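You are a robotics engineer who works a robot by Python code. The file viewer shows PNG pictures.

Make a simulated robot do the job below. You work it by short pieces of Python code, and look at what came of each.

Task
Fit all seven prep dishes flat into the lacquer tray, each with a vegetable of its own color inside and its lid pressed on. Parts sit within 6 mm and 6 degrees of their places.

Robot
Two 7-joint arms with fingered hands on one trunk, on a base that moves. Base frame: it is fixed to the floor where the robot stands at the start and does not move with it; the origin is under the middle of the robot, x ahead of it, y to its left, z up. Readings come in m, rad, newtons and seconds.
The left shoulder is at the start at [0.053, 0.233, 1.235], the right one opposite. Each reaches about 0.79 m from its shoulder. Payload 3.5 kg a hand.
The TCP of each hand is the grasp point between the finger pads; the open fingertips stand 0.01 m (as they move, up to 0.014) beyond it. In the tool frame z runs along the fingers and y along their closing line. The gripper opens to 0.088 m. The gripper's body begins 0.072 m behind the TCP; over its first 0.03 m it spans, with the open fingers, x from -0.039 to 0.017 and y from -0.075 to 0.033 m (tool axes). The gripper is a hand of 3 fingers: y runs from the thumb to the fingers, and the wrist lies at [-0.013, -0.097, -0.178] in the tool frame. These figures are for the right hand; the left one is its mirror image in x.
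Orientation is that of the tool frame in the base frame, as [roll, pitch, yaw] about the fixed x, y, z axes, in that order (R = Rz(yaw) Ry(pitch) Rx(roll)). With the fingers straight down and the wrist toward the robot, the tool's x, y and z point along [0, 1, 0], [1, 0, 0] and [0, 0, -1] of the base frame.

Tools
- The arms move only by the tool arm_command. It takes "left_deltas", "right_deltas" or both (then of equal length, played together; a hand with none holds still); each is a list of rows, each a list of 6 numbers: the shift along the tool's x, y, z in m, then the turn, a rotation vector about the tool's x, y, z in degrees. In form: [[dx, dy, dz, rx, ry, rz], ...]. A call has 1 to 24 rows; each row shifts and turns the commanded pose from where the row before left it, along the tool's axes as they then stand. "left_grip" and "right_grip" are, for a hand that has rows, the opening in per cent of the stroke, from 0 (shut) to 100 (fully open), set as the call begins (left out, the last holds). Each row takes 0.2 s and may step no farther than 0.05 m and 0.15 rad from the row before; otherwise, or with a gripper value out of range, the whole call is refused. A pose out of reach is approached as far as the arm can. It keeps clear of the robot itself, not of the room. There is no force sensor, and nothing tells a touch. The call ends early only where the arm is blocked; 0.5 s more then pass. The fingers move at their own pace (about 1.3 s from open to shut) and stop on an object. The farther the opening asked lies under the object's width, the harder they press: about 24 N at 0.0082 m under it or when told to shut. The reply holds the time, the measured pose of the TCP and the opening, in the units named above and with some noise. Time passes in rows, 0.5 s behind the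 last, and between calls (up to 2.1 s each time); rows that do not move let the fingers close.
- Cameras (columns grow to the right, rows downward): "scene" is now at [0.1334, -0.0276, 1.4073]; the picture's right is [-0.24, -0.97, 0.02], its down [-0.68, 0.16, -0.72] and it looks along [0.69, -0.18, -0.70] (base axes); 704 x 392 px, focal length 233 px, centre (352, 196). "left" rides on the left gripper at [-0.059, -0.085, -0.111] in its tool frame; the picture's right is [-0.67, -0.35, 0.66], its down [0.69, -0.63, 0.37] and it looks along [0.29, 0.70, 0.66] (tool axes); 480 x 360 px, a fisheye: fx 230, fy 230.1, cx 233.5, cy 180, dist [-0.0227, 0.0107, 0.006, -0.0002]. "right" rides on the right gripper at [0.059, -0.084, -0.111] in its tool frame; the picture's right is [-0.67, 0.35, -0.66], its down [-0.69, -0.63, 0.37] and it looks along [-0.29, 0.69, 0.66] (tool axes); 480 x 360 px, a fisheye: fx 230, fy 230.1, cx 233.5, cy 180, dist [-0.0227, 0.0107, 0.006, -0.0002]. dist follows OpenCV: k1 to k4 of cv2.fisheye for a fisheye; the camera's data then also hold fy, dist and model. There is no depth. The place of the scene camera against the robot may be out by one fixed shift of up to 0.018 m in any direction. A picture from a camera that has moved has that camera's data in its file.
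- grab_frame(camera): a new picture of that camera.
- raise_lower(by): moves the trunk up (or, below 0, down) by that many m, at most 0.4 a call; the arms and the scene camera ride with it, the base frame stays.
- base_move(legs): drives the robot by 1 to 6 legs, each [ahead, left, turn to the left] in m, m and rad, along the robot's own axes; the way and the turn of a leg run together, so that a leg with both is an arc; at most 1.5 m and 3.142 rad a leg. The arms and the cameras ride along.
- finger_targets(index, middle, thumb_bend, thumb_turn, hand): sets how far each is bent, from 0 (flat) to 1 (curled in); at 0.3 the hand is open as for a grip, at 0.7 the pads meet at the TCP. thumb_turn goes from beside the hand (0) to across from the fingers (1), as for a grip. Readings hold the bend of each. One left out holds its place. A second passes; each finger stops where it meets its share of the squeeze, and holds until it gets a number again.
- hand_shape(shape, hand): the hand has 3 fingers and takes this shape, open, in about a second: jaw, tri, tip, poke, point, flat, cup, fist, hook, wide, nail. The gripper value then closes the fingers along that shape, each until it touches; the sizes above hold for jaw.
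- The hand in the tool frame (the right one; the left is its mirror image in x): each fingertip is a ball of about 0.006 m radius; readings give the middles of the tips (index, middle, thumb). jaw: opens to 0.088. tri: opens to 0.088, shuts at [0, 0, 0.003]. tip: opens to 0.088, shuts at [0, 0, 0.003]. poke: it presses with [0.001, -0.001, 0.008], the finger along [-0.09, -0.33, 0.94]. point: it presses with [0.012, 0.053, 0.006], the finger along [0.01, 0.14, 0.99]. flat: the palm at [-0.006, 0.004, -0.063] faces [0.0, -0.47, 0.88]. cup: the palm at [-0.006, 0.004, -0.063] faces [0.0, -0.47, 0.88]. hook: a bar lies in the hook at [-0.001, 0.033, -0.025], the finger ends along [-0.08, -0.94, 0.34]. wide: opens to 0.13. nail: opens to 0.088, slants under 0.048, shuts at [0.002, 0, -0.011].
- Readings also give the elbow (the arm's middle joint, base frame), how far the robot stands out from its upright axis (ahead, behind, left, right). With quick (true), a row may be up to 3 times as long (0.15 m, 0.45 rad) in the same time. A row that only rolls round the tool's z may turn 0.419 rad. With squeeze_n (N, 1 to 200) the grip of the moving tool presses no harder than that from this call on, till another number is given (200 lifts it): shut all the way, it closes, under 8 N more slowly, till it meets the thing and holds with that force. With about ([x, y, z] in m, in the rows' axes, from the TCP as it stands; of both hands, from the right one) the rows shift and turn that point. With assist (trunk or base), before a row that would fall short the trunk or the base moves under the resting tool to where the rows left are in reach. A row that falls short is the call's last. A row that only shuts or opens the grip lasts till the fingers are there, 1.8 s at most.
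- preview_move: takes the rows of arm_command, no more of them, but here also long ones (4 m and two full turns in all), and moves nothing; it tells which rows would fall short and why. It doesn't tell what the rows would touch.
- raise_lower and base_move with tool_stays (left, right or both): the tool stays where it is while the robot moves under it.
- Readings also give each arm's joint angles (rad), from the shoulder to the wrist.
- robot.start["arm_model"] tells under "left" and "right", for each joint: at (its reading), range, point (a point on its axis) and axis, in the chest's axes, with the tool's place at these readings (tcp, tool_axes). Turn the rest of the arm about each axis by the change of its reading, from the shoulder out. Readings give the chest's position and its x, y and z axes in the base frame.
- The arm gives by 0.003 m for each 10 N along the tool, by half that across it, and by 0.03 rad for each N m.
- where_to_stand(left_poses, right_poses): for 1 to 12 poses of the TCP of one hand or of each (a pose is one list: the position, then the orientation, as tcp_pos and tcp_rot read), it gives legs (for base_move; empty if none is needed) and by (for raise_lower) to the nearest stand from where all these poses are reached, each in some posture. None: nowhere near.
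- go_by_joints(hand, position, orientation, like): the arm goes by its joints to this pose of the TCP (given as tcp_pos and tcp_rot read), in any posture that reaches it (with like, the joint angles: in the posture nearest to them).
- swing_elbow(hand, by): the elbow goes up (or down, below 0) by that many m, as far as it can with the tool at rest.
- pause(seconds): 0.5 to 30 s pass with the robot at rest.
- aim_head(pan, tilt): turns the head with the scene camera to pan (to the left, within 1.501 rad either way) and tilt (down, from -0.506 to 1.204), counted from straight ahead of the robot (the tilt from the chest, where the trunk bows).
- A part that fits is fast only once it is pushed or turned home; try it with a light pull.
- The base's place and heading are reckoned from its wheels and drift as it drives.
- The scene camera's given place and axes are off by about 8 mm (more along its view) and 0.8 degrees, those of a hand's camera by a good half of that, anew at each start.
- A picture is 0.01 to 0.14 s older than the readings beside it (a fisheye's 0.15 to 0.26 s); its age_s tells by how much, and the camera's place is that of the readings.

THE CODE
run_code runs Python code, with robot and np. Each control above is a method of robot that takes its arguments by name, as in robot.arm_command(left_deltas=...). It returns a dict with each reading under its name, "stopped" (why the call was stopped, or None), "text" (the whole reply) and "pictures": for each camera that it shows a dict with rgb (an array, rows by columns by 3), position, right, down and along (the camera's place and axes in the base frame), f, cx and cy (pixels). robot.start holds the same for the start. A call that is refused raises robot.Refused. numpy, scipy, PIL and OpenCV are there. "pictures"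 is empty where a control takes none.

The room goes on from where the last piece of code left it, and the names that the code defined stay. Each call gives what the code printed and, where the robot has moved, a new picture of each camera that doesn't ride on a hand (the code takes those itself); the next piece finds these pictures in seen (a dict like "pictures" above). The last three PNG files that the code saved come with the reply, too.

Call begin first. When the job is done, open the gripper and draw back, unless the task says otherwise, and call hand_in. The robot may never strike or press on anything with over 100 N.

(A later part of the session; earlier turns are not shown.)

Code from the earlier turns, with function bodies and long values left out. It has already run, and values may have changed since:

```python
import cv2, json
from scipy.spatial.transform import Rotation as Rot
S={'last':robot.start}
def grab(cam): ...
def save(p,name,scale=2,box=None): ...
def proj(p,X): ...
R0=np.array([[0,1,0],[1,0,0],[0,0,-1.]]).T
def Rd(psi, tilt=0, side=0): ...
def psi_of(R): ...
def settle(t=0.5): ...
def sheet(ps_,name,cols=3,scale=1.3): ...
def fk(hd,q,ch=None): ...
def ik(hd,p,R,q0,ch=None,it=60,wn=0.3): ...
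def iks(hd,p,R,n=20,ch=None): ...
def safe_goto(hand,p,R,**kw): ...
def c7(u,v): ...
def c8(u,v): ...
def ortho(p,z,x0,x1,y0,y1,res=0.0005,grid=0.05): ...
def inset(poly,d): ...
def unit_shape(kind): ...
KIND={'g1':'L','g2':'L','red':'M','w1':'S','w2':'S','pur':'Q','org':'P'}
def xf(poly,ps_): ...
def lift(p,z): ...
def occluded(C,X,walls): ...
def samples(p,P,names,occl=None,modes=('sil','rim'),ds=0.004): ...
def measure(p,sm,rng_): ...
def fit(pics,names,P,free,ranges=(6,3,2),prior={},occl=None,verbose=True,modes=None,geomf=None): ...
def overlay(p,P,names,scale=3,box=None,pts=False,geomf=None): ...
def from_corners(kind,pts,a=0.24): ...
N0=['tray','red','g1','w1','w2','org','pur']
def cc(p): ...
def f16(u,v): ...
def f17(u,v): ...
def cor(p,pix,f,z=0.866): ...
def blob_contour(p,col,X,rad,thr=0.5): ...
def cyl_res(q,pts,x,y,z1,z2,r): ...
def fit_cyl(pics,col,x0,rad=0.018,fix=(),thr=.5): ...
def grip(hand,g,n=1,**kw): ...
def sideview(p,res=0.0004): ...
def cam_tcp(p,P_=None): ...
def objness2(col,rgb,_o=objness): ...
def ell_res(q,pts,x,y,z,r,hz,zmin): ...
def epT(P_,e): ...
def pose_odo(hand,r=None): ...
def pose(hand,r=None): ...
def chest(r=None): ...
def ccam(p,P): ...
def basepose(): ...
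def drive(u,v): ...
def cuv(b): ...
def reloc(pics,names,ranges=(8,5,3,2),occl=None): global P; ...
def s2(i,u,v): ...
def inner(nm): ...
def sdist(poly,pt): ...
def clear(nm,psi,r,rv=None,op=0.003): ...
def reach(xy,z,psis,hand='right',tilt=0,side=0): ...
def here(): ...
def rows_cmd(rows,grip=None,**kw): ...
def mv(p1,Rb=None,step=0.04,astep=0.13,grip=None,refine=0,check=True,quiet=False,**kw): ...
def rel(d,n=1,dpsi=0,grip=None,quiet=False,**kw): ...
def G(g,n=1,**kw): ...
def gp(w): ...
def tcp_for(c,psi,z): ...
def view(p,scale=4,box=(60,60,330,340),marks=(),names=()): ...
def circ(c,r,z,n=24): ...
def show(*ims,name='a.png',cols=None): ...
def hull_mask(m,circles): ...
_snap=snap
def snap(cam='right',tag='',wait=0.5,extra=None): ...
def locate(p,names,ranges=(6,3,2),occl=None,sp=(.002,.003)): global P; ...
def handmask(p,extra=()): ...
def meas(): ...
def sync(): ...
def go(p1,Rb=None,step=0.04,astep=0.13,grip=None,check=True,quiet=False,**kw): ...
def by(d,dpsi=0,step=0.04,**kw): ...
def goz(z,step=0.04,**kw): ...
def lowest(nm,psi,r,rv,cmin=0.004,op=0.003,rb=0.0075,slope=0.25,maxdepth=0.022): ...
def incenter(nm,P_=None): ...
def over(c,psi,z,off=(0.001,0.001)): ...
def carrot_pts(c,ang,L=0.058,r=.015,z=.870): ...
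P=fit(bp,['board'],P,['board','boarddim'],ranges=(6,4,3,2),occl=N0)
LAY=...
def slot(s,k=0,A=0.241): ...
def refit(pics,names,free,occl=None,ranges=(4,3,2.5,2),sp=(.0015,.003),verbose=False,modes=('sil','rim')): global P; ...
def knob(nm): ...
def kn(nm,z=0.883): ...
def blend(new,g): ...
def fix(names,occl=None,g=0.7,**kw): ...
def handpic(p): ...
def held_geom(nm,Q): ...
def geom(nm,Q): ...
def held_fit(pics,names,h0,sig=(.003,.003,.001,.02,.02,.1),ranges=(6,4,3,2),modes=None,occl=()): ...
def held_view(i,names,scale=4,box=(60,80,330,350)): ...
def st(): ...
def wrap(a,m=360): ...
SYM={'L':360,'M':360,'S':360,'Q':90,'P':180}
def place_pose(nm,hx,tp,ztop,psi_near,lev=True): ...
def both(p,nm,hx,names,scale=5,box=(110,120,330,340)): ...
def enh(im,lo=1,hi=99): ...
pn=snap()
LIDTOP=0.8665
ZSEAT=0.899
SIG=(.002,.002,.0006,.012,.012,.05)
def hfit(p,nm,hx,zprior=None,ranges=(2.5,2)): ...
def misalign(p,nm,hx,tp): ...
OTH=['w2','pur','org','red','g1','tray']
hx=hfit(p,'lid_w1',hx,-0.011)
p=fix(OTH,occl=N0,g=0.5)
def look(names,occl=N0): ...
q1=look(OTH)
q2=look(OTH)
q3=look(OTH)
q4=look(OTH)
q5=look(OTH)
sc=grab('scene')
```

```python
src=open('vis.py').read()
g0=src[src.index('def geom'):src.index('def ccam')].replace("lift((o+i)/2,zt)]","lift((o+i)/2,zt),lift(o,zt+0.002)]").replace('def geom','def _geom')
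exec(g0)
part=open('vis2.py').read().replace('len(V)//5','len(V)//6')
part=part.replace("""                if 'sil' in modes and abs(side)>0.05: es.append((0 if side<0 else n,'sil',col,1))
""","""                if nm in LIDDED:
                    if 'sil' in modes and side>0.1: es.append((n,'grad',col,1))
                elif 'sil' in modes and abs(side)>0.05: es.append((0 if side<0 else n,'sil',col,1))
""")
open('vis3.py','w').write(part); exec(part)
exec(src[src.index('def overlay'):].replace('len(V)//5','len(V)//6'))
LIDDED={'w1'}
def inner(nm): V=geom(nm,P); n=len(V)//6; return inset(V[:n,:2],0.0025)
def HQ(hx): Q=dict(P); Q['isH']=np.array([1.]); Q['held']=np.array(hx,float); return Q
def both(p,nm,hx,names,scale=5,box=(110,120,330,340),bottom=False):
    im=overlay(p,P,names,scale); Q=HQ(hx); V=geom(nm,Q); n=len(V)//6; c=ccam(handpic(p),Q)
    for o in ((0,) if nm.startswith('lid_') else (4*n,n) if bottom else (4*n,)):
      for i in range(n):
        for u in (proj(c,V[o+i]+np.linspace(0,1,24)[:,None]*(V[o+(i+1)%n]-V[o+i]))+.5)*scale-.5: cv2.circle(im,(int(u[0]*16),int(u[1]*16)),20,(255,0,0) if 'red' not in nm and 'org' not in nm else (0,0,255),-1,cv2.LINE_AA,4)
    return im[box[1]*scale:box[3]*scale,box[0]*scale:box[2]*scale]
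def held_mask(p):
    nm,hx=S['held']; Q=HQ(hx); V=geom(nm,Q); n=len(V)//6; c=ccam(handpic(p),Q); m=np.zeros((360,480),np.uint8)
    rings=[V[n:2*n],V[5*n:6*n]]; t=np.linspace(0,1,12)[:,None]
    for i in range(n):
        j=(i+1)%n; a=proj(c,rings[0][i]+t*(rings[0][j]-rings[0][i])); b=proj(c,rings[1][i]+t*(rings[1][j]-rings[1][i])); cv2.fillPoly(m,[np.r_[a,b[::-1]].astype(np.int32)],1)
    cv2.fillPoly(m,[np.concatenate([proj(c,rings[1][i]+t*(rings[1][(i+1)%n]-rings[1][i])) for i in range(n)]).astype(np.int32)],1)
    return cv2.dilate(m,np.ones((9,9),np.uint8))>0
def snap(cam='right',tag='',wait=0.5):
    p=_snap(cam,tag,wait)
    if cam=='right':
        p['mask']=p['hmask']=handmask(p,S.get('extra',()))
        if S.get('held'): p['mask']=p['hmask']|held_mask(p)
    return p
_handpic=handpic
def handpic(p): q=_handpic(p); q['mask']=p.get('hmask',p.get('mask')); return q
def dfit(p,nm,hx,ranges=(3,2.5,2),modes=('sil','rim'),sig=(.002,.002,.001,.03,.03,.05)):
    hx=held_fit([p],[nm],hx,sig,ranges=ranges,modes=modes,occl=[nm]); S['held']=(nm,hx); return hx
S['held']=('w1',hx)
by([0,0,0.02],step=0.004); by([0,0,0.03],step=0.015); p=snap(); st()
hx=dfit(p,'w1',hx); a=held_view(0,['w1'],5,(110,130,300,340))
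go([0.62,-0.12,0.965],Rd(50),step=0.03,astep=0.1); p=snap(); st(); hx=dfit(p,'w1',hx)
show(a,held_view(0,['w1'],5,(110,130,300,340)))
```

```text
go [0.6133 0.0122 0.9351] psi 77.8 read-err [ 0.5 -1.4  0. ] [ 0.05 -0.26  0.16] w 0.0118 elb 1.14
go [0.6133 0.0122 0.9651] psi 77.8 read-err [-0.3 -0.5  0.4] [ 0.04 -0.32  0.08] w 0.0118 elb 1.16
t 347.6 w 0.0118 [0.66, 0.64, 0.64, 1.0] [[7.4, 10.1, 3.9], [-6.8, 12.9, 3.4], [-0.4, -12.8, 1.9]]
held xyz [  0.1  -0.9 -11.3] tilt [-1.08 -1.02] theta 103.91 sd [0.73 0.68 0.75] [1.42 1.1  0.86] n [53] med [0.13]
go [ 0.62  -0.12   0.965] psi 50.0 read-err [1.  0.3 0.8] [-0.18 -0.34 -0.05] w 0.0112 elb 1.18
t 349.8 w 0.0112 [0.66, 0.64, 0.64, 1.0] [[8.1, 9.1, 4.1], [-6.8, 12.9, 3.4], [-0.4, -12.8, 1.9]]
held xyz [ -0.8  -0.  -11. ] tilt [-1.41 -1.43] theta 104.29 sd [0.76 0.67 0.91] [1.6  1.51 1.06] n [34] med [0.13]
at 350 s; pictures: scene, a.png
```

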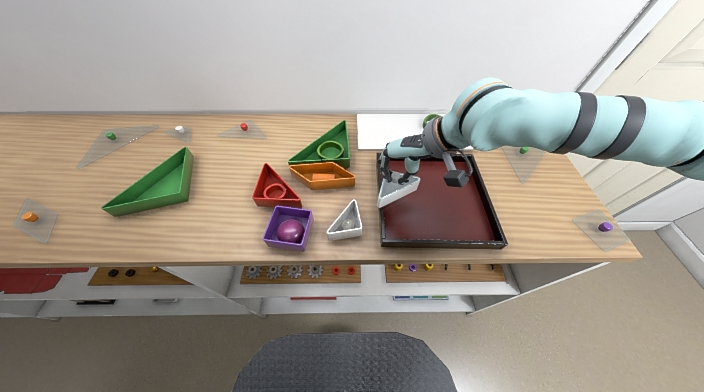

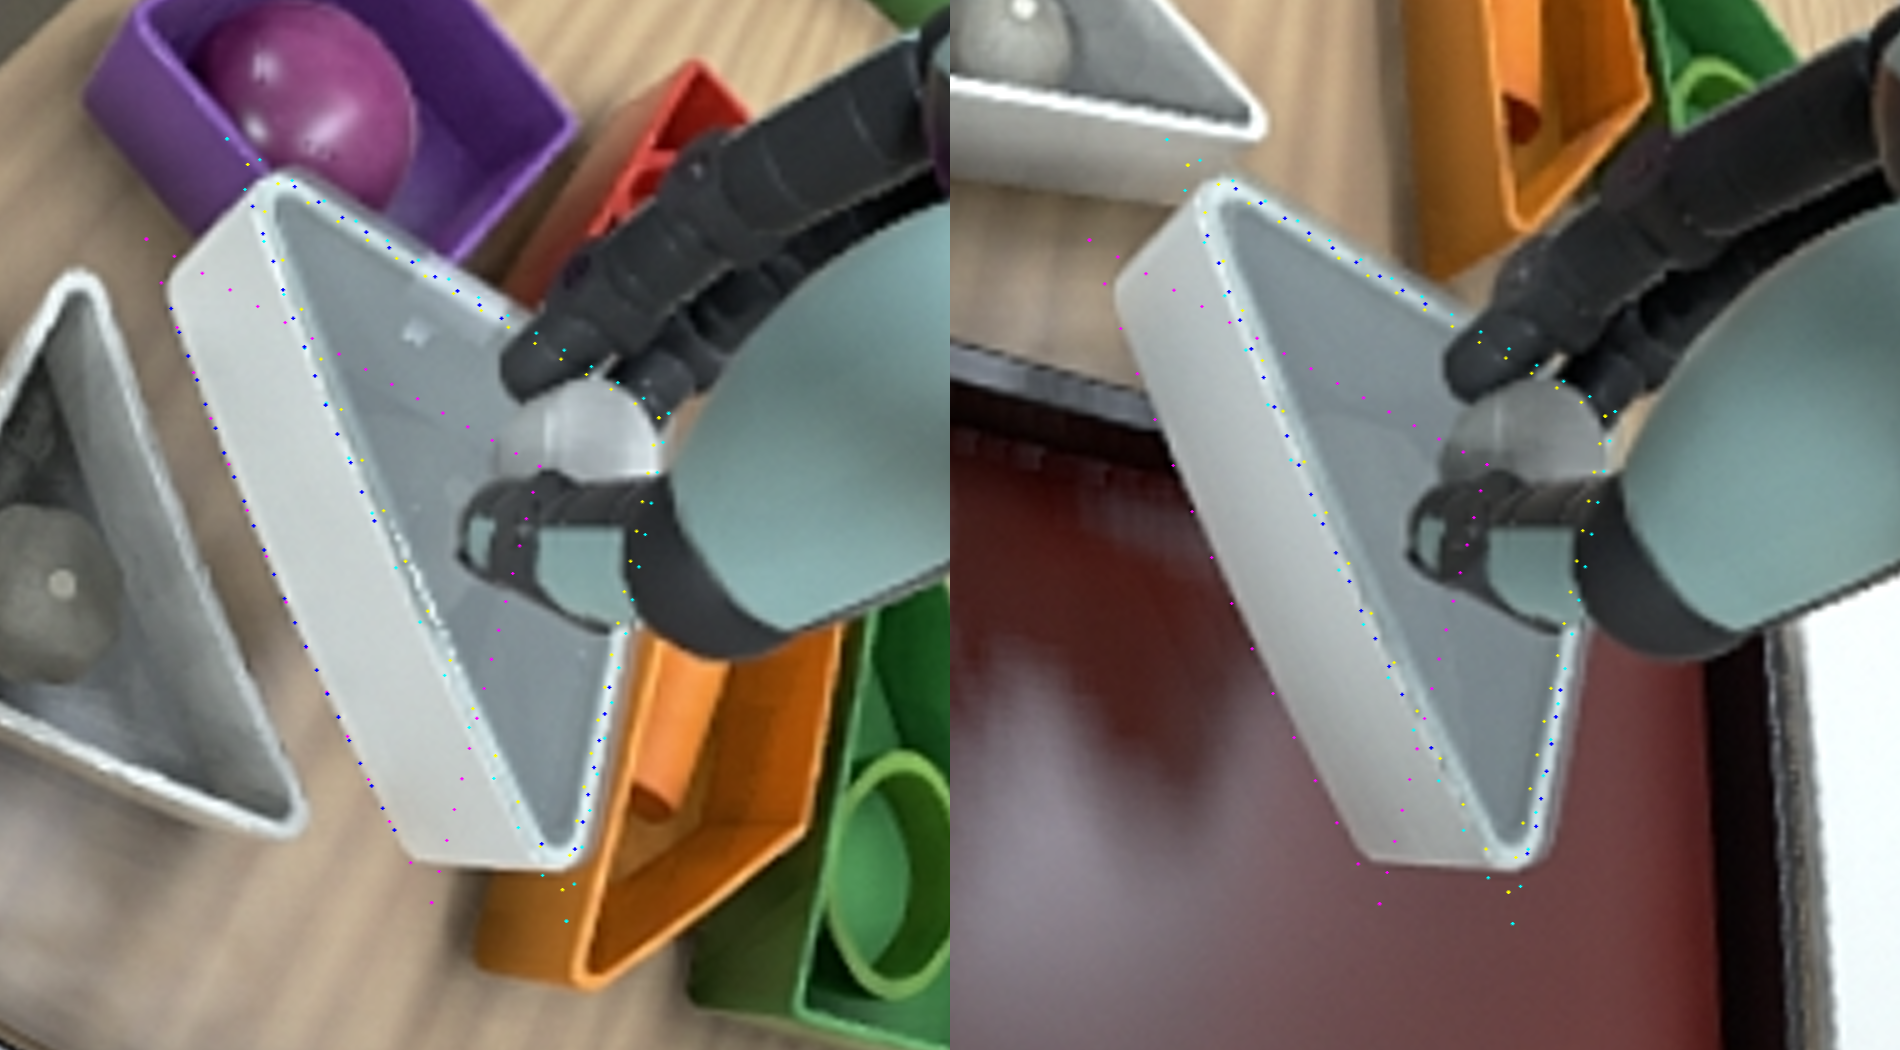

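```python
def dfit(p,nm,hx,ranges=(3,2.5,2),modes=('sil','rim'),z=-0.0108):
    Q=HQ(hx); hp=[handpic(p)]; pri_=np.array([.0005,-.0015,z,0,0,hx[5]])
    Q=fit(hp,[nm],Q,['held'],ranges=ranges,occl=[],verbose=False,prior={'held':(pri_,np.array([.001,.001,.0008,.025,.025,.1]))},modes=modes)
    hx=Q['held']; print('held xyz',(hx[:3]*1000).round(1),'tilt',np.degrees(hx[3:5]).round(2),'theta %.2f'%np.degrees(hx[5]),'sd',(S['sd']['held'][:3]*1000).round(1),np.degrees(S['sd']['held'][3:]).round(1),'n',len(S['rr'][0]),'med %.2f'%np.median(abs(S['rr'][0])))
    S['hp']=hp; S['HQ']=Q; S['held']=(nm,hx); return hx
hx=dfit(p,'w1',hx)
ZTRAY=ZSEAT+0.005
T=slot('S1')
go(*place_pose('w1',hx,T,ZTRAY+0.045,20,False),step=0.03,astep=0.1)
p=fix(['tray','w2','org','pur'],occl=['tray','w2','org','pur','g1'],g=0.9); hx=dfit(p,'w1',hx); st()
go(*place_pose('w1',hx,T,ZTRAY+0.012,20,False),step=0.012)
p=fix(['tray','w2','org','pur'],occl=['tray','w2','org','pur','g1'],g=0.7); hx=dfit(p,'w1',hx); misalign(p,'w1',hx,T); st()
show(both(p,'w1',hx,['tray','w2','org'],3,(0,0,480,360),True))
```

```text
held xyz [ -0.   -1.  -11.3] tilt [-0.77 -1.21] theta 105.08 sd [0.5 0.6 0.6] [1.2 0.9 0.8] n 60 med 0.13
go [ 0.5873 -0.2181  0.9603] psi 20.0 read-err [-1.7  0.5  0.6] [0.08 0.02 0.31] w 0.0116 elb 1.20
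vis [ 0.585 -0.219  0.96 ] psi 19.78 corr [-2.5 -1.   1.5] [ 0.05  0.08 -0.04] reading-vis [0.4 0.8 0.4] n 429 med 0.26
held xyz [  0.5  -1.3 -10.9] tilt [0.23 0.33] theta 103.73 sd [0.5 0.5 0.7] [1.1 0.8 0.8] n 61 med 0.16
t 352.1 w 0.0118 [0.67, 0.64, 0.64, 1.0] [[8.0, 8.4, 2.4], [-6.8, 12.9, 3.4], [-0.3, -13.4, 2.8]]
go [ 0.5866 -0.218   0.9269] psi 21.3 read-err [2.9 1.5 0.5] [-0.07 -0.05  0.26] w 0.0118 elb 1.18
vis [ 0.5893 -0.2168  0.9273] psi 21.60 corr [-0.3 -0.2 -0.1] [ 0.05  0.05 -0.04] reading-vis [-0.1  0.3  0.1] n 346 med 0.26
held xyz [  0.5  -1.2 -10.9] tilt [0.42 0.35] theta 103.76 sd [0.5 0.5 0.7] [1.1 0.8 0.8] n 61 med 0.12
  part vs target: dxy mm [2.6 1.3] top z 0.9164 dth 0.32 tilt [ 0.4 -0.2]
t 354.4 w 0.0118 [0.68, 0.64, 0.64, 1.0] [[8.0, 8.4, 2.4], [-6.8, 12.9, 3.4], [-0.3, -13.4, 2.8]]
at 354 s; pictures: scene, a.png
```

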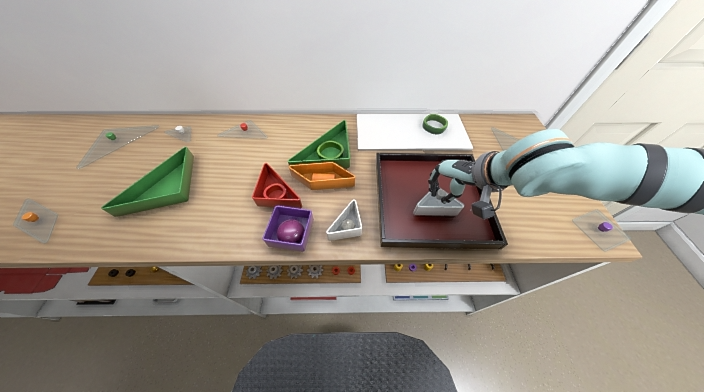

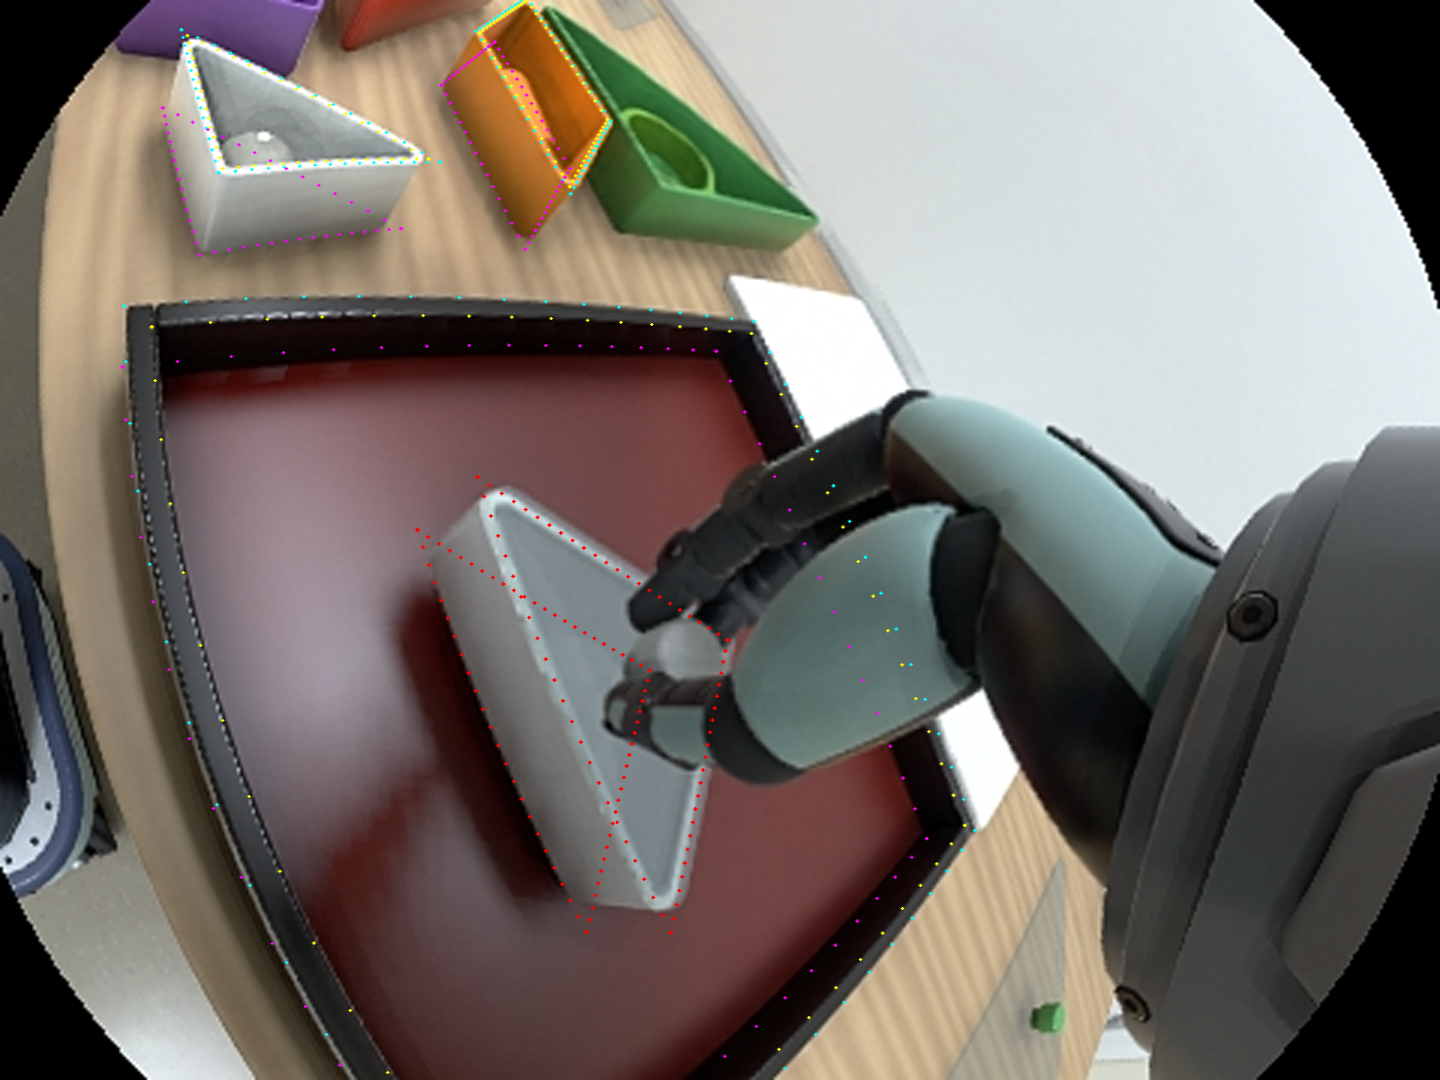

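```python
TV=['tray','w2','org','pur']; OC=['tray','w2','org','pur','g1']
go(*place_pose('w1',hx,T,ZTRAY+0.005,20,False),step=0.006)
p=fix(TV,occl=OC,g=0.6); hx=dfit(p,'w1',hx); misalign(p,'w1',hx,T); st()
go(*place_pose('w1',hx,T,ZTRAY-0.002,20,False),step=0.002)
p=look(TV,OC); hx=dfit(p,'w1',hx); misalign(p,'w1',hx,T); st()
show(both(p,'w1',hx,['tray','w2','org'],3,(0,0,480,360),True))
```

```text
go [ 0.5867 -0.2181  0.9199] psi 21.3 read-err [ 0.2 -0.2  0.6] [-0.05 -0.07  0.25] w 0.0118 elb 1.17
vis [ 0.5851 -0.2181  0.9205] psi 21.42 corr [-1.6  0.2  0.5] [ 0.15 -0.   -0.15] reading-vis [ 1.9 -0.1  0.9] n 342 med 0.34
held xyz [  0.5  -1.2 -10.9] tilt [0.45 0.28] theta 103.83 sd [0.5 0.5 0.7] [1.1 0.8 0.8] n 62 med 0.11
  part vs target: dxy mm [-1.6  0. ] top z 0.9095 dth 0.22 tilt [ 0.4 -0.4]
t 355.5 w 0.0118 [0.68, 0.64, 0.64, 1.0] [[8.0, 8.4, 2.4], [-6.8, 12.9, 3.4], [-0.3, -13.4, 2.8]]
go [ 0.5867 -0.2181  0.9129] psi 21.2 read-err [ 0.4 -0.3  5.1] [-0.18 -0.18 -0.21] w 0.0119 elb 1.17
vis [ 0.5852 -0.218   0.9175] psi 20.93 corr [-1.5  0.7  0.6] [ 0.16  0.01 -0.13] reading-vis [ 2.2 -0.2  1.5] n 341 med 0.33
   cmd z 0.9129  give 4.6 mm
held xyz [  0.7  -1.5 -11.1] tilt [0.16 0.46] theta 104.56 sd [0.5 0.5 0.6] [1.1 0.7 0.8] n 62 med 0.12
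  part vs target: dxy mm [-1.2 -0.2] top z 0.9064 dth 0.45 tilt [0.5 0.1]
t 356.9 w 0.012 [0.68, 0.64, 0.64, 1.0] [[8.0, 8.4, 2.4], [-6.8, 12.9, 3.4], [0.3, -13.3, 2.1]]
at 357 s; pictures: scene, a.png
```

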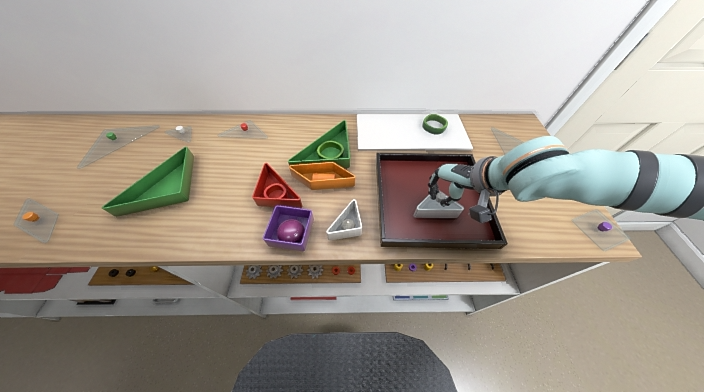

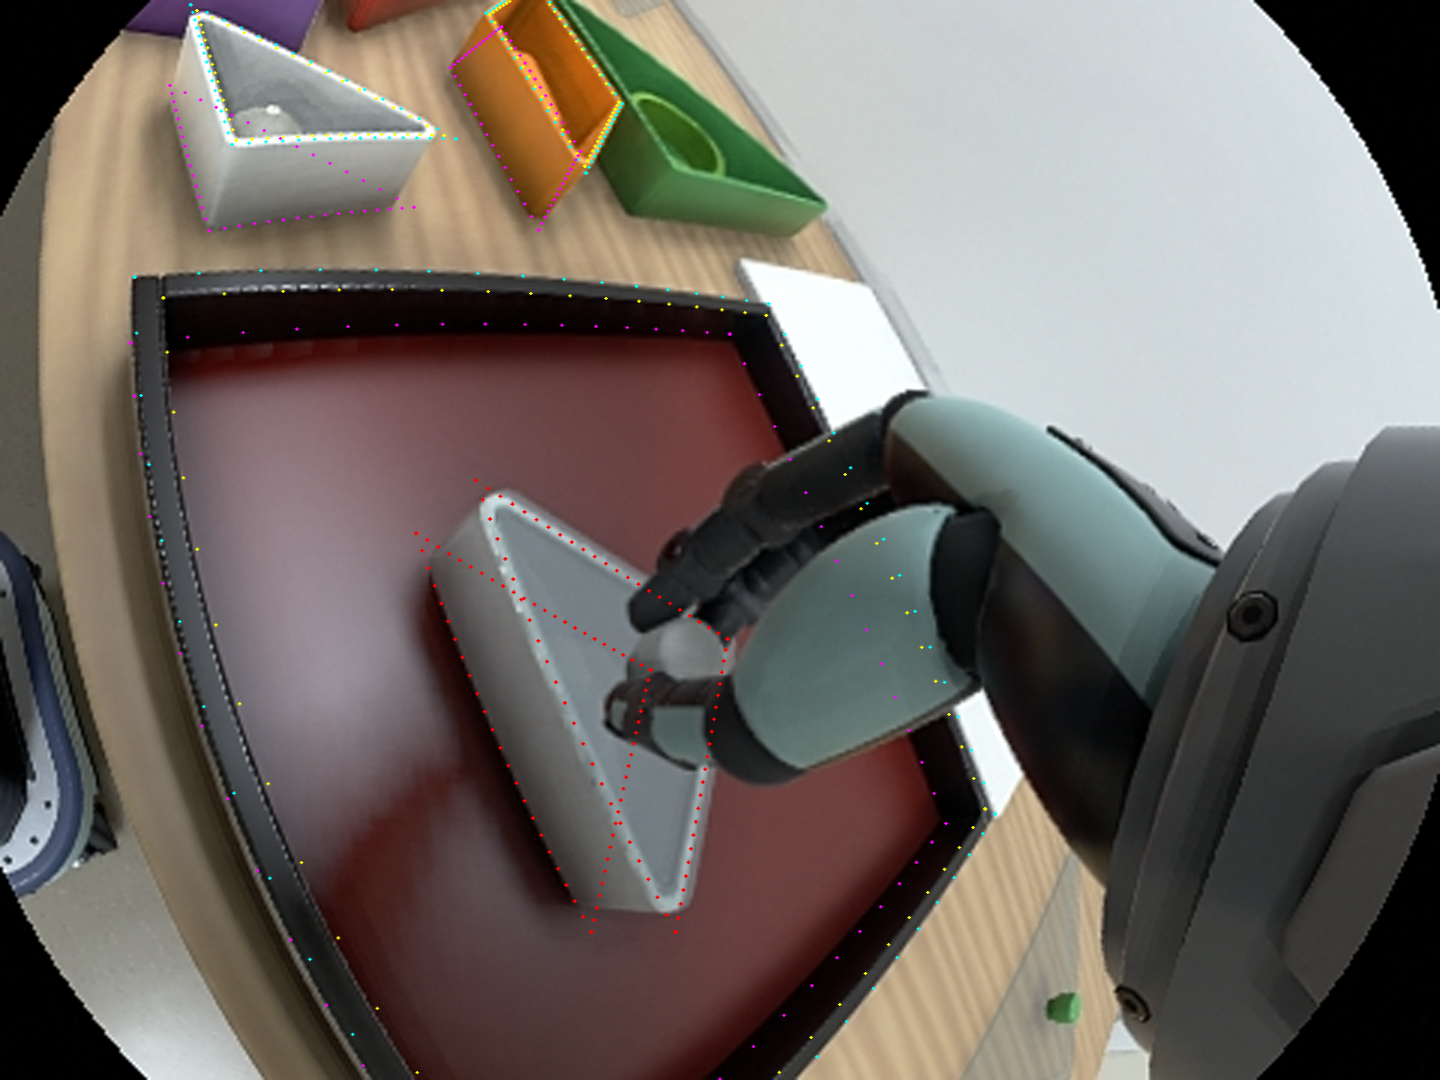

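```python
ZTRAY=0.9064
by([0,0,0.004],step=0.002)
G(gp(0.034),2); S['held']=None; S['extra']=()
by([0,0,0.03],step=0.01)
P['w1']=T.copy(); P['w1_z']=np.array([0.0074]); P['traydim'][3]=0.0074
TP=[]
for pp,R in [([0.63,-0.24,0.97],Rd(20,-10)),([0.66,-0.33,0.97],Rd(-15,-10)),([0.70,-0.26,0.98],Rd(50,-10)),([0.69,-0.16,0.98],Rd(85,-10))]:
    go(pp,R,quiet=True); TP.append(snap())
refit(TP,['tray','w1','w2','org','pur','g1'],['w1','w1_z'],occl=OC+['w1'])
print(P['w1']-T)
show(overlay(TP[0],P,['tray','w1'],4,(0,0,480,360),pts=True))
```

```text
go [ 0.5867 -0.2181  0.9169] psi 21.2 read-err [ 0.5 -0.   2. ] [-0.12  0.05 -0.19] w 0.012 elb 1.18
grip 38.63636363636364 w 0.0354 [0.55, 0.53, 0.54, 1.0] [[0.0064, 0.0218, 0.0031], [-0.0076, 0.0252, 0.004], [-0.0003, -0.0239, 0.0029]]
go [ 0.5867 -0.2181  0.9469] psi 21.2 read-err [ 1.5 -0.2  0.7] [-0.1  -0.03 -0.22] w 0.0345 elb 1.20
w1 [ 0.5834 -0.2187  2.1921] moved [ 0.5 -0.5] 0.6 deg sd [0.2 0.2 3.4]
w1_z [0.0084] moved [1.]  sd [0.5]
n [589, 197, 699, 527] med [0.17, 0.19, 0.14, 0.21]
[ 0.0005 -0.0005  0.0099]
at 369 s; pictures: scene, a.png
```

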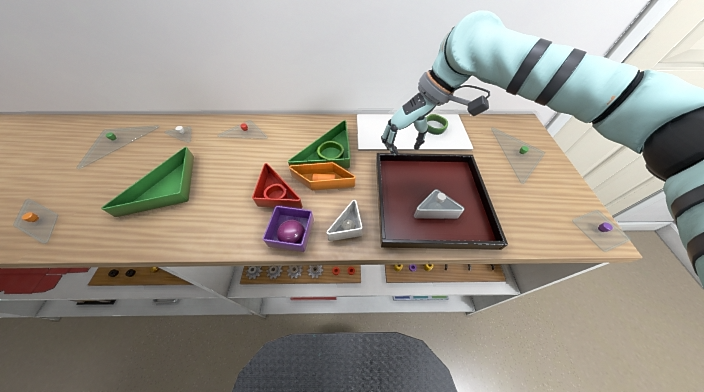

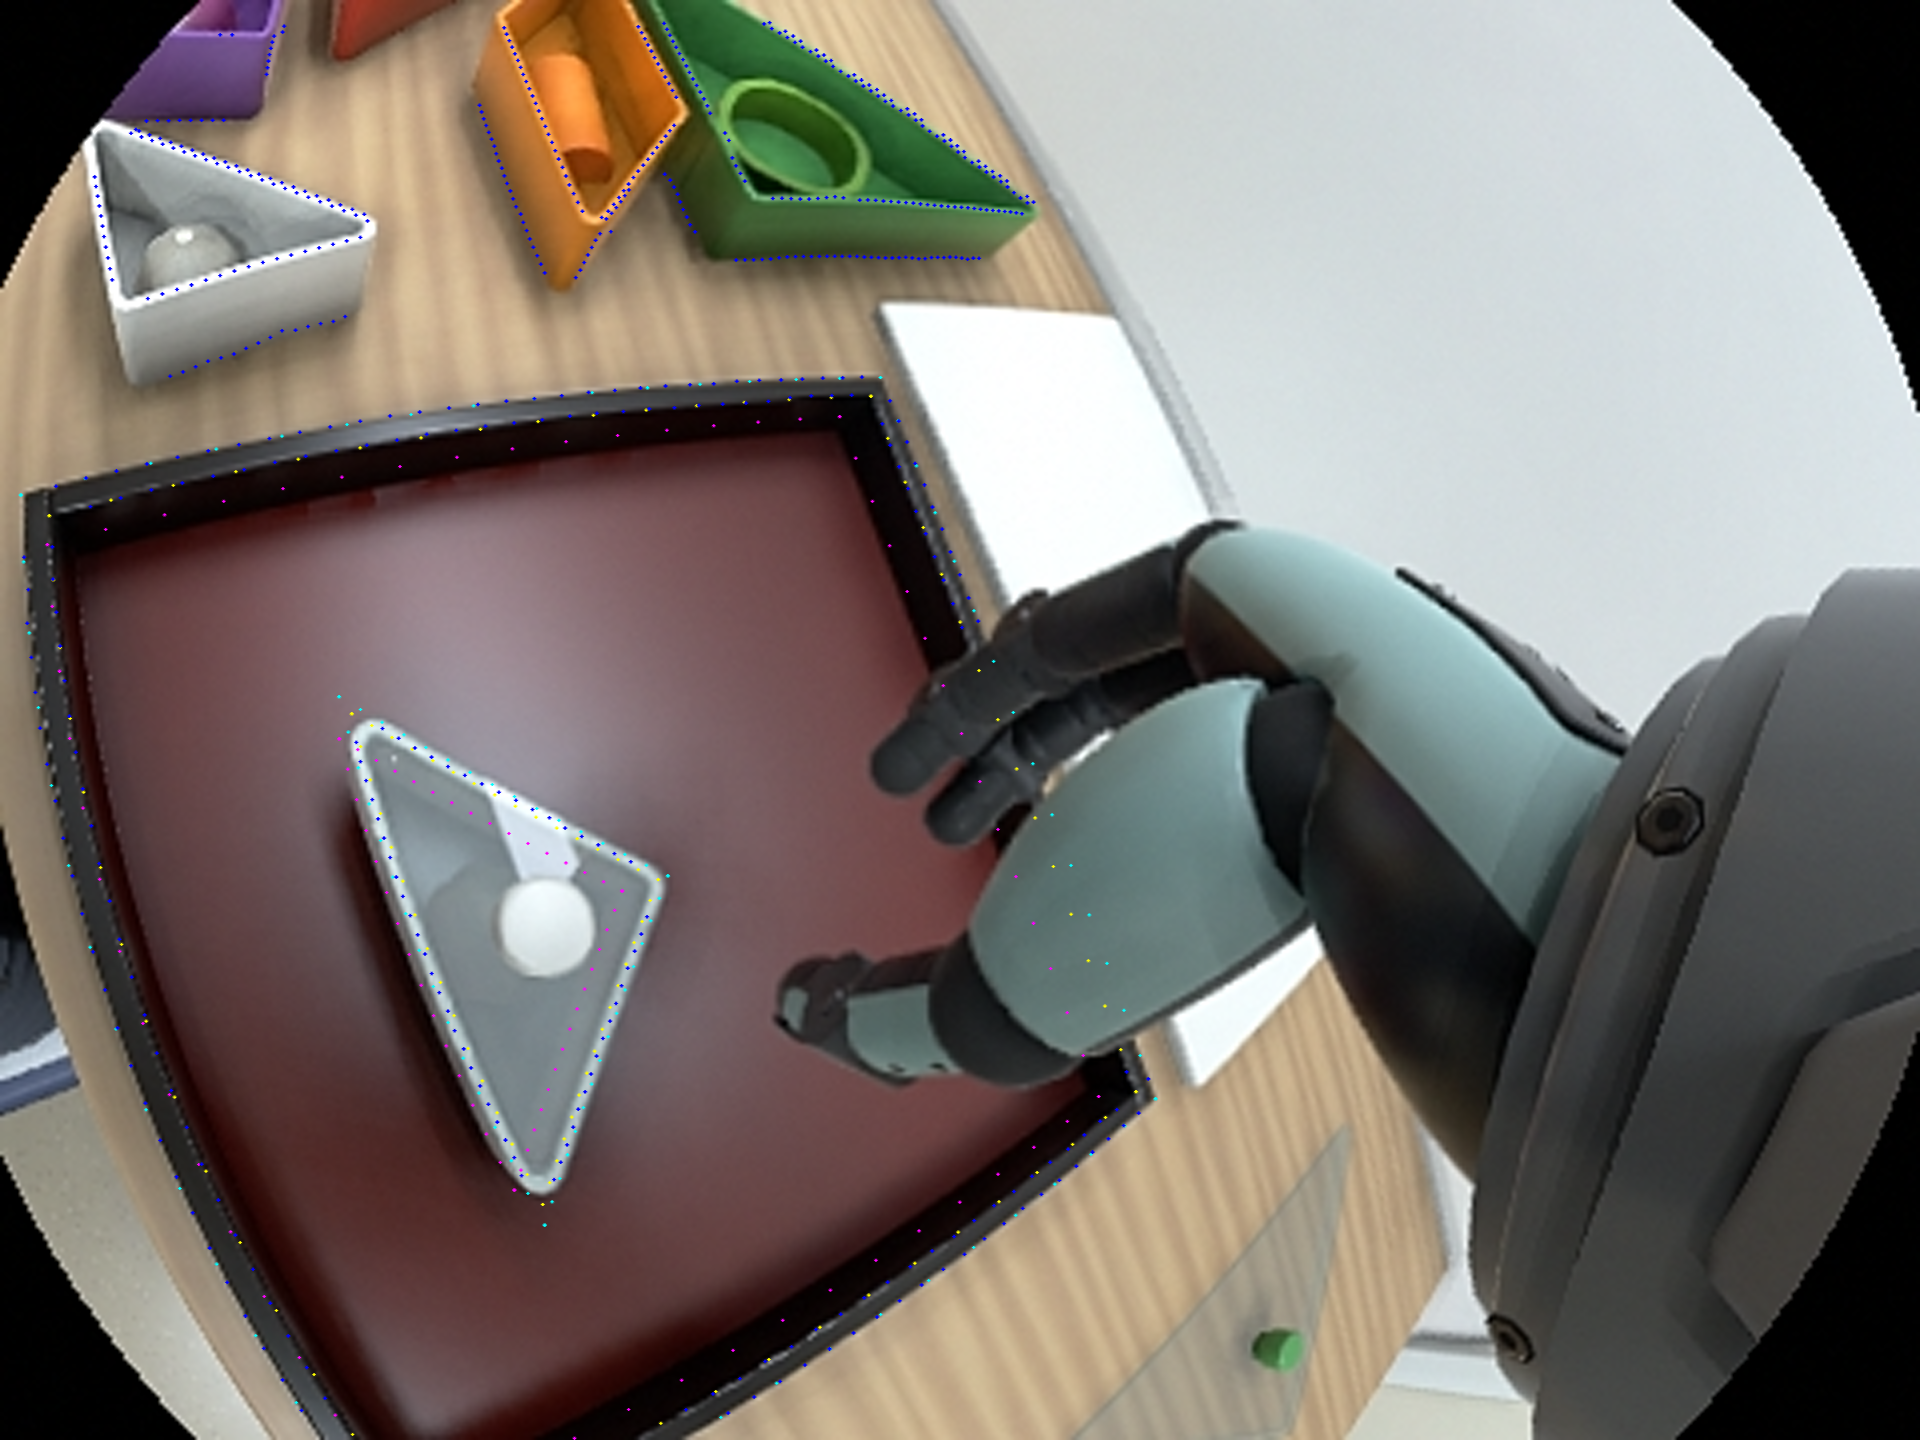

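```python
part=open('vis3.py').read().replace("elif 'sil' in modes and abs(side)>0.05:","elif 'sil' in modes and (side<-0.05 or side>(0.3 if nm=='tray' else 0.05)):")
open('vis3.py','w').write(part); exec(part)
ks=['im%d'%p['id'] for p in TP]; pr_={k:(np.zeros(6),np.array([.001]*3+[.002]*3)) for k in ks}; pr_['traydim']=(None,np.array([.003,.002,.003,.0001]))
Pq=fit(TP,['tray','w1','w2','org','pur','g1'],P,['tray','traydim','w1','w1_z']+ks,ranges=(2,2),occl=OC+['w1'],prior=pr_,modes=('sil','rim'))
print(Pq['tray'],P['tray'],Pq['traydim'],P['traydim'],Pq['w1'],Pq['w1_z'],[Pq[k][:3] for k in ks])
sheet([ortho(ccam(p,Pq),0.8885,0.46,0.79,-0.39,-0.06,0.0004,0) for p in (TP[0],TP[1])],'a.png',2,1)
```

```text
range 2 n [588, 197, 700, 527] med [0.16, 0.14, 0.13, 0.2]
range 2 n [589, 196, 698, 527] med [0.16, 0.14, 0.13, 0.2]
[ 0.6227 -0.2247 -0.1741] [ 0.6225 -0.2252 -0.1739] [0.257  0.0071 0.0266 0.0074] [0.2573 0.0073 0.0266 0.0074] [ 0.5836 -0.2183  2.1921] [0.0081] [array([-0.0007, -0.0005, -0.0006]), array([-0.0002,  0.0001, -0.0012]), array([-0.0002,  0.0007, -0.0001]), array([-0.0002,  0.0014,  0.0005])]
at 369 s; pictures: a.png
```

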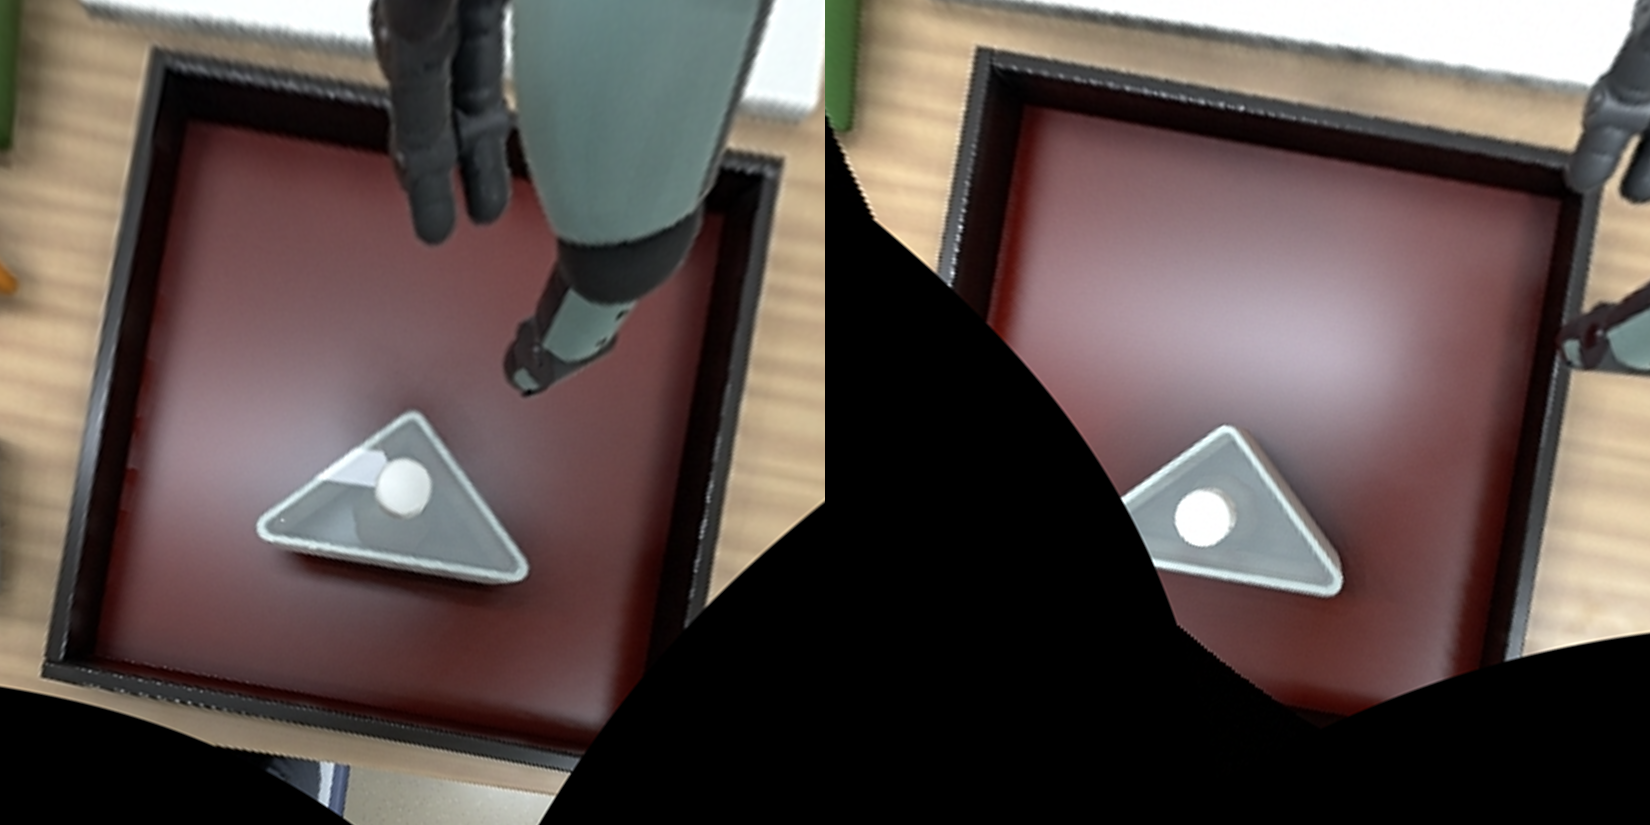

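```python
P['tray']=(P['tray']+Pq['tray'])/2; P['w1']=(P['w1']+Pq['w1'])/2; P['w1_z']=np.array([0.008]); ZTRAY=ZSEAT+0.008
def slot(s,k=0,A=0.240):
    kind,pts=LAY[s]; W=xf((np.array(pts,float)-.5)*A,P['tray']+[0,0,k*np.pi/2]); return from_corners(kind,W)
KOFF=(0.001,0.0)
def locate(p,names,ranges=(5,3,2),occl=None,sp=(.002,.003)):
    global P
    k='im%d'%p['id']; P=fit([p],names,P,[k],ranges=ranges,occl=occl,verbose=False,prior={k:(np.zeros(6),np.array([sp[0]]*3+[sp[1]]*3))},modes=('sil','rim','grad'))
    t,R=cam_tcp(p); t0,R0_=cam_tcp(p,{kk:v for kk,v in P.items() if kk!=k})
    print('vis',t,'psi %.2f'%psi_of(R),'corr',((t-t0)*1000).round(1),np.degrees(P[k][3:]).round(2),'vs est',((t-S['est'][0])*1000).round(1),'n',len(S['rr'][0]),'med %.2f'%np.median(abs(S['rr'][0])))
    return t,R
def approach_knob(c,psi,ztop,refs,occl,tilt=0):
    """ztop: top of the lid plate"""
    zg=ztop+0.011
    def T_(z): R=Rd(psi,tilt); return np.r_[c,z]+R@[KOFF[0],KOFF[1],0],R
    go(*T_(zg+0.06),grip=gp(0.036),quiet=True); go(*T_(zg+0.03),quiet=True); fix(refs,occl=occl,g=0.9)
    go(*T_(zg+0.017),step=0.008,quiet=True); fix(refs,occl=occl,g=0.5)
    go(*T_(zg),step=0.006,quiet=True); return fix(refs,occl=occl,g=0.4)
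def grip_knob(n=7):
    G(gp(0.023),1,squeeze_n=n); G(gp(0.012),1,squeeze_n=n); settle(1); st(); S['extra']=[([0,0,.002],.013)]
LV=['lid_pur','lid_g1','tray']
go([0.58,-0.40,0.98],Rd(10),quiet=True)
p0=approach_knob(knob('lid_pur'),-20,LIDTOP,LV,['tray'])
grip_knob(); p1=snap()
h0=np.array([.0005,-.001,-0.011,0,0,P['lid_pur'][2]-np.radians(-20)]); print(np.degrees(h0[5]))
hx=hfit(p1,'lid_pur',h0,-0.011,(4,2.5,2))
by([0,0,0.004],step=0.004,quiet=True); settle(3); p2=snap(); st(); hx=hfit(p2,'lid_pur',hx,-0.011)
show(view(p0,4,(110,130,310,340)),held_view(0,['lid_pur'],4,(110,130,310,340)))
```

```text
vis [ 0.4815 -0.5727  0.907 ] psi -19.93 corr [ 0.1 -0.3  0.6] [0.15 0.06 0.13] vs est [-0.6 -0.2 -0.5] n 292 med 0.16
vis [ 0.483  -0.572   0.8949] psi -19.97 corr [-0.  -0.2 -0.6] [0.11 0.13 0.14] vs est [0.9 0.4 0.4] n 278 med 0.16
vis [ 0.4837 -0.5722  0.8777] psi -19.94 corr [ 1.1 -0.6 -0.2] [ 0.03 -0.02  0.12] vs est [1.5 0.3 0.2] n 259 med 0.14
grip 26.136363636363637 w 0.0243 [0.6, 0.6, 0.58, 1.0] [[0.0066, 0.0172, 0.0027], [-0.0069, 0.0177, 0.0022], [-0.0007, -0.0179, 0.0023]]
grip 13.636363636363638 w 0.0158 [0.67, 0.64, 0.62, 1.0] [[0.0066, 0.0098, 0.0032], [-0.007, 0.0132, 0.0027], [0.0009, -0.0132, 0.0022]]
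t 380.8 w 0.0159 [0.68, 0.64, 0.62, 1.0] [[6.9, 8.6, 2.1], [-7.7, 12.3, 3.0], [0.9, -13.2, 2.2]]
-148.46267794979724
held xyz [ -0.4  -1.9 -10.8] tilt [ 0.15 -0.05] theta -151.50 sd [0.23 0.25 0.43] [0.55 0.59 0.44] n [65] med [0.16]
t 385.3 w 0.0158 [0.68, 0.64, 0.62, 1.0] [[6.9, 8.6, 2.1], [-7.7, 12.3, 3.0], [0.3, -13.4, 2.3]]
held xyz [ -0.4  -2.4 -10.9] tilt [0.13 0.13] theta -150.97 sd [0.22 0.26 0.41] [0.49 0.6  0.45] n [65] med [0.13]
at 385 s; pictures: scene, a.png
```

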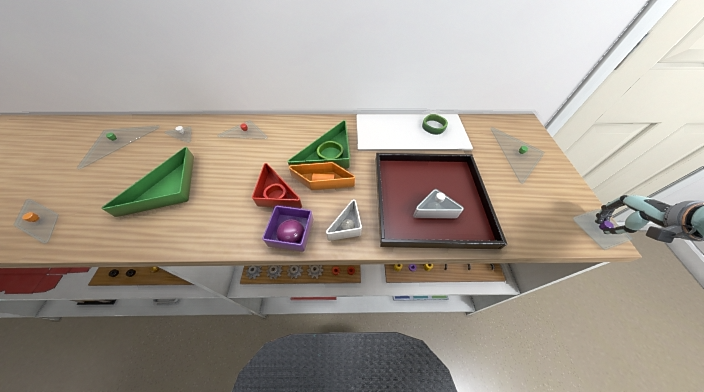

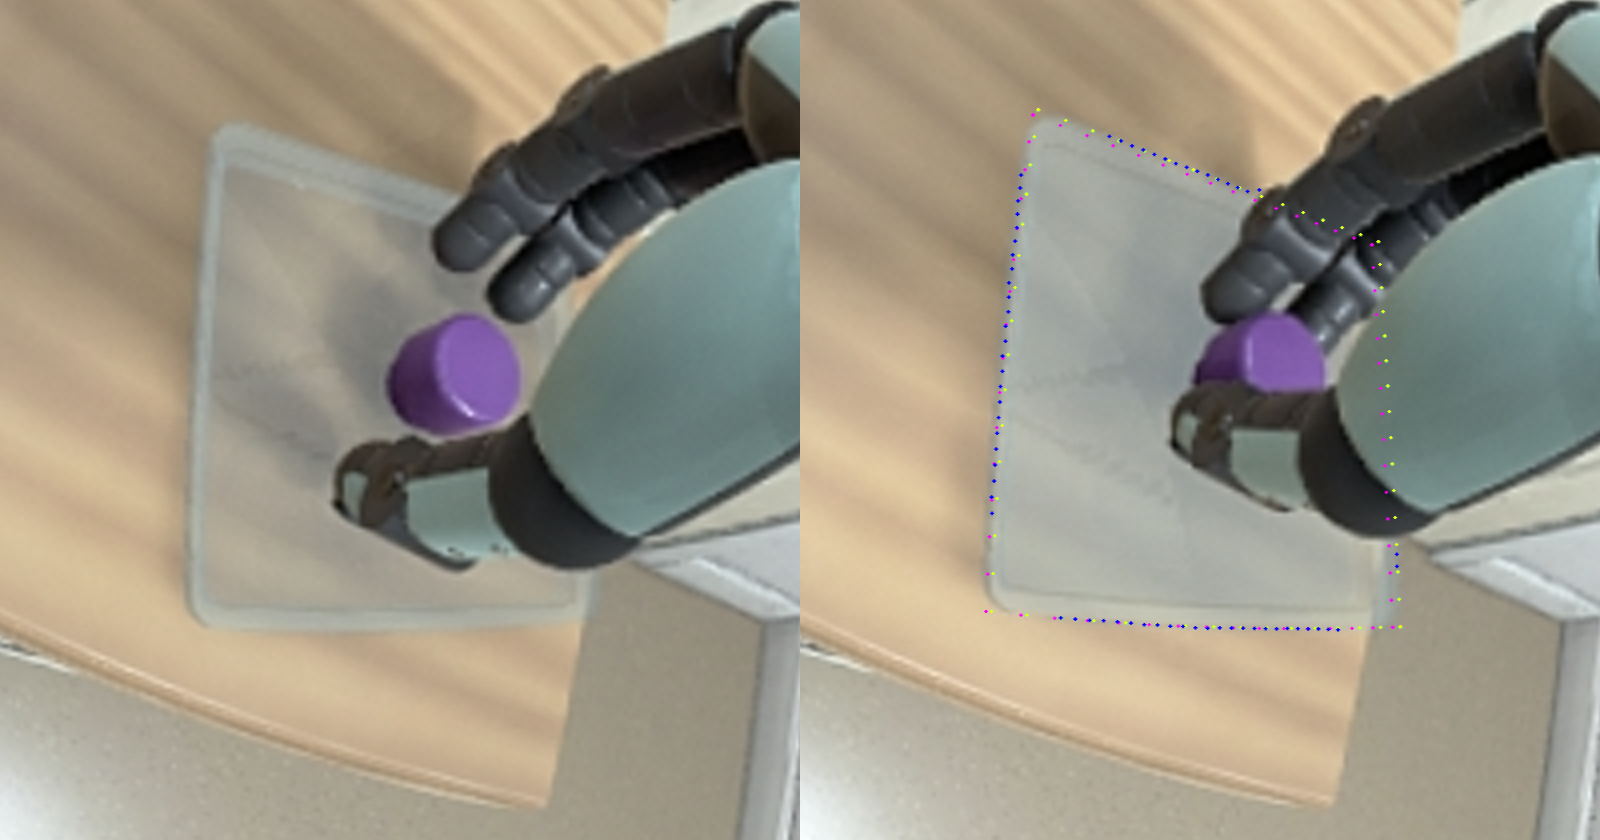

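```python
go(S['est'][0]+[0.01,0.02,0.02],squeeze_n=4,step=0.012,quiet=True); st()
go([0.53,-0.45,0.95],quiet=True); st()
go([0.66,-0.1,0.955],Rd(20),quiet=True); st()
S['held']=None
OTH=['w2','org','red','g1','tray','w1']; ALLO=['tray','w1','w2','pur','org','red','g1']
go(*place_pose('lid_pur',hx,P['pur'],ZSEAT+0.04,41,False),quiet=True); st()
p=fix(OTH+['pur'],occl=ALLO,g=0.9); hx=hfit(p,'lid_pur',hx,-0.011,(4,2.5,2)); a=held_view(0,['lid_pur'],4,(110,130,310,340))
go(*place_pose('lid_pur',hx,P['pur'],ZSEAT+0.013,41,False),step=0.012,quiet=True)
p=fix(OTH+['pur'],occl=ALLO,g=0.6); hx=hfit(p,'lid_pur',hx,-0.011); misalign(p,'lid_pur',hx,P['pur']); st()
show(a,both(p,'lid_pur',hx,['pur'],5,(110,130,310,340)))
```

```text
t 386.4 w 0.014 [0.68, 0.64, 0.63, 1.0] [[7.2, 8.9, 3.8], [-7.4, 13.7, 3.5], [-1.0, -14.6, 1.7]]
t 387.5 w 0.0141 [0.68, 0.64, 0.63, 1.0] [[7.2, 8.9, 3.8], [-7.4, 13.7, 3.5], [-1.0, -14.6, 1.7]]
t 390.8 w 0.0134 [0.68, 0.64, 0.63, 1.0] [[7.2, 8.9, 3.8], [-7.7, 12.5, 3.8], [0.1, -13.9, 2.7]]
t 392.6 w 0.0134 [0.68, 0.64, 0.63, 1.0] [[7.2, 8.9, 3.8], [-7.7, 12.5, 3.8], [0.1, -13.9, 2.7]]
vis [0.5839 0.1125 0.9481] psi 43.51 corr [-0.  0. -1.] [-0.08 -0.04  0.05] vs est [-0.5  0.4 -2.1] n 294 med 0.24
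held xyz [ -1.4  -1.8 -11.4] tilt [-0.06  0.24] theta -150.50 sd [0.24 0.26 0.44] [0.59 0.6  0.44] n [66] med [0.17]
vis [0.5848 0.1127 0.9229] psi 43.09 corr [-0.7 -0.1 -1.2] [-0.12 -0.08  0.05] vs est [ 0.3 -0.8 -0.5] n 258 med 0.27
held xyz [ -1.7  -1.7 -11.2] tilt [-0.02  0.29] theta -150.79 sd [0.25 0.24 0.45] [0.59 0.59 0.43] n [66] med [0.19]
  part vs target: dxy mm [ 0. -1.] top z 0.9117 dth -0.24 tilt [0.3 0.3]
t 394.8 w 0.0134 [0.68, 0.64, 0.63, 1.0] [[7.2, 8.9, 3.8], [-7.7, 12.5, 3.8], [0.1, -13.9, 2.7]]
at 395 s; pictures: scene, a.png
```

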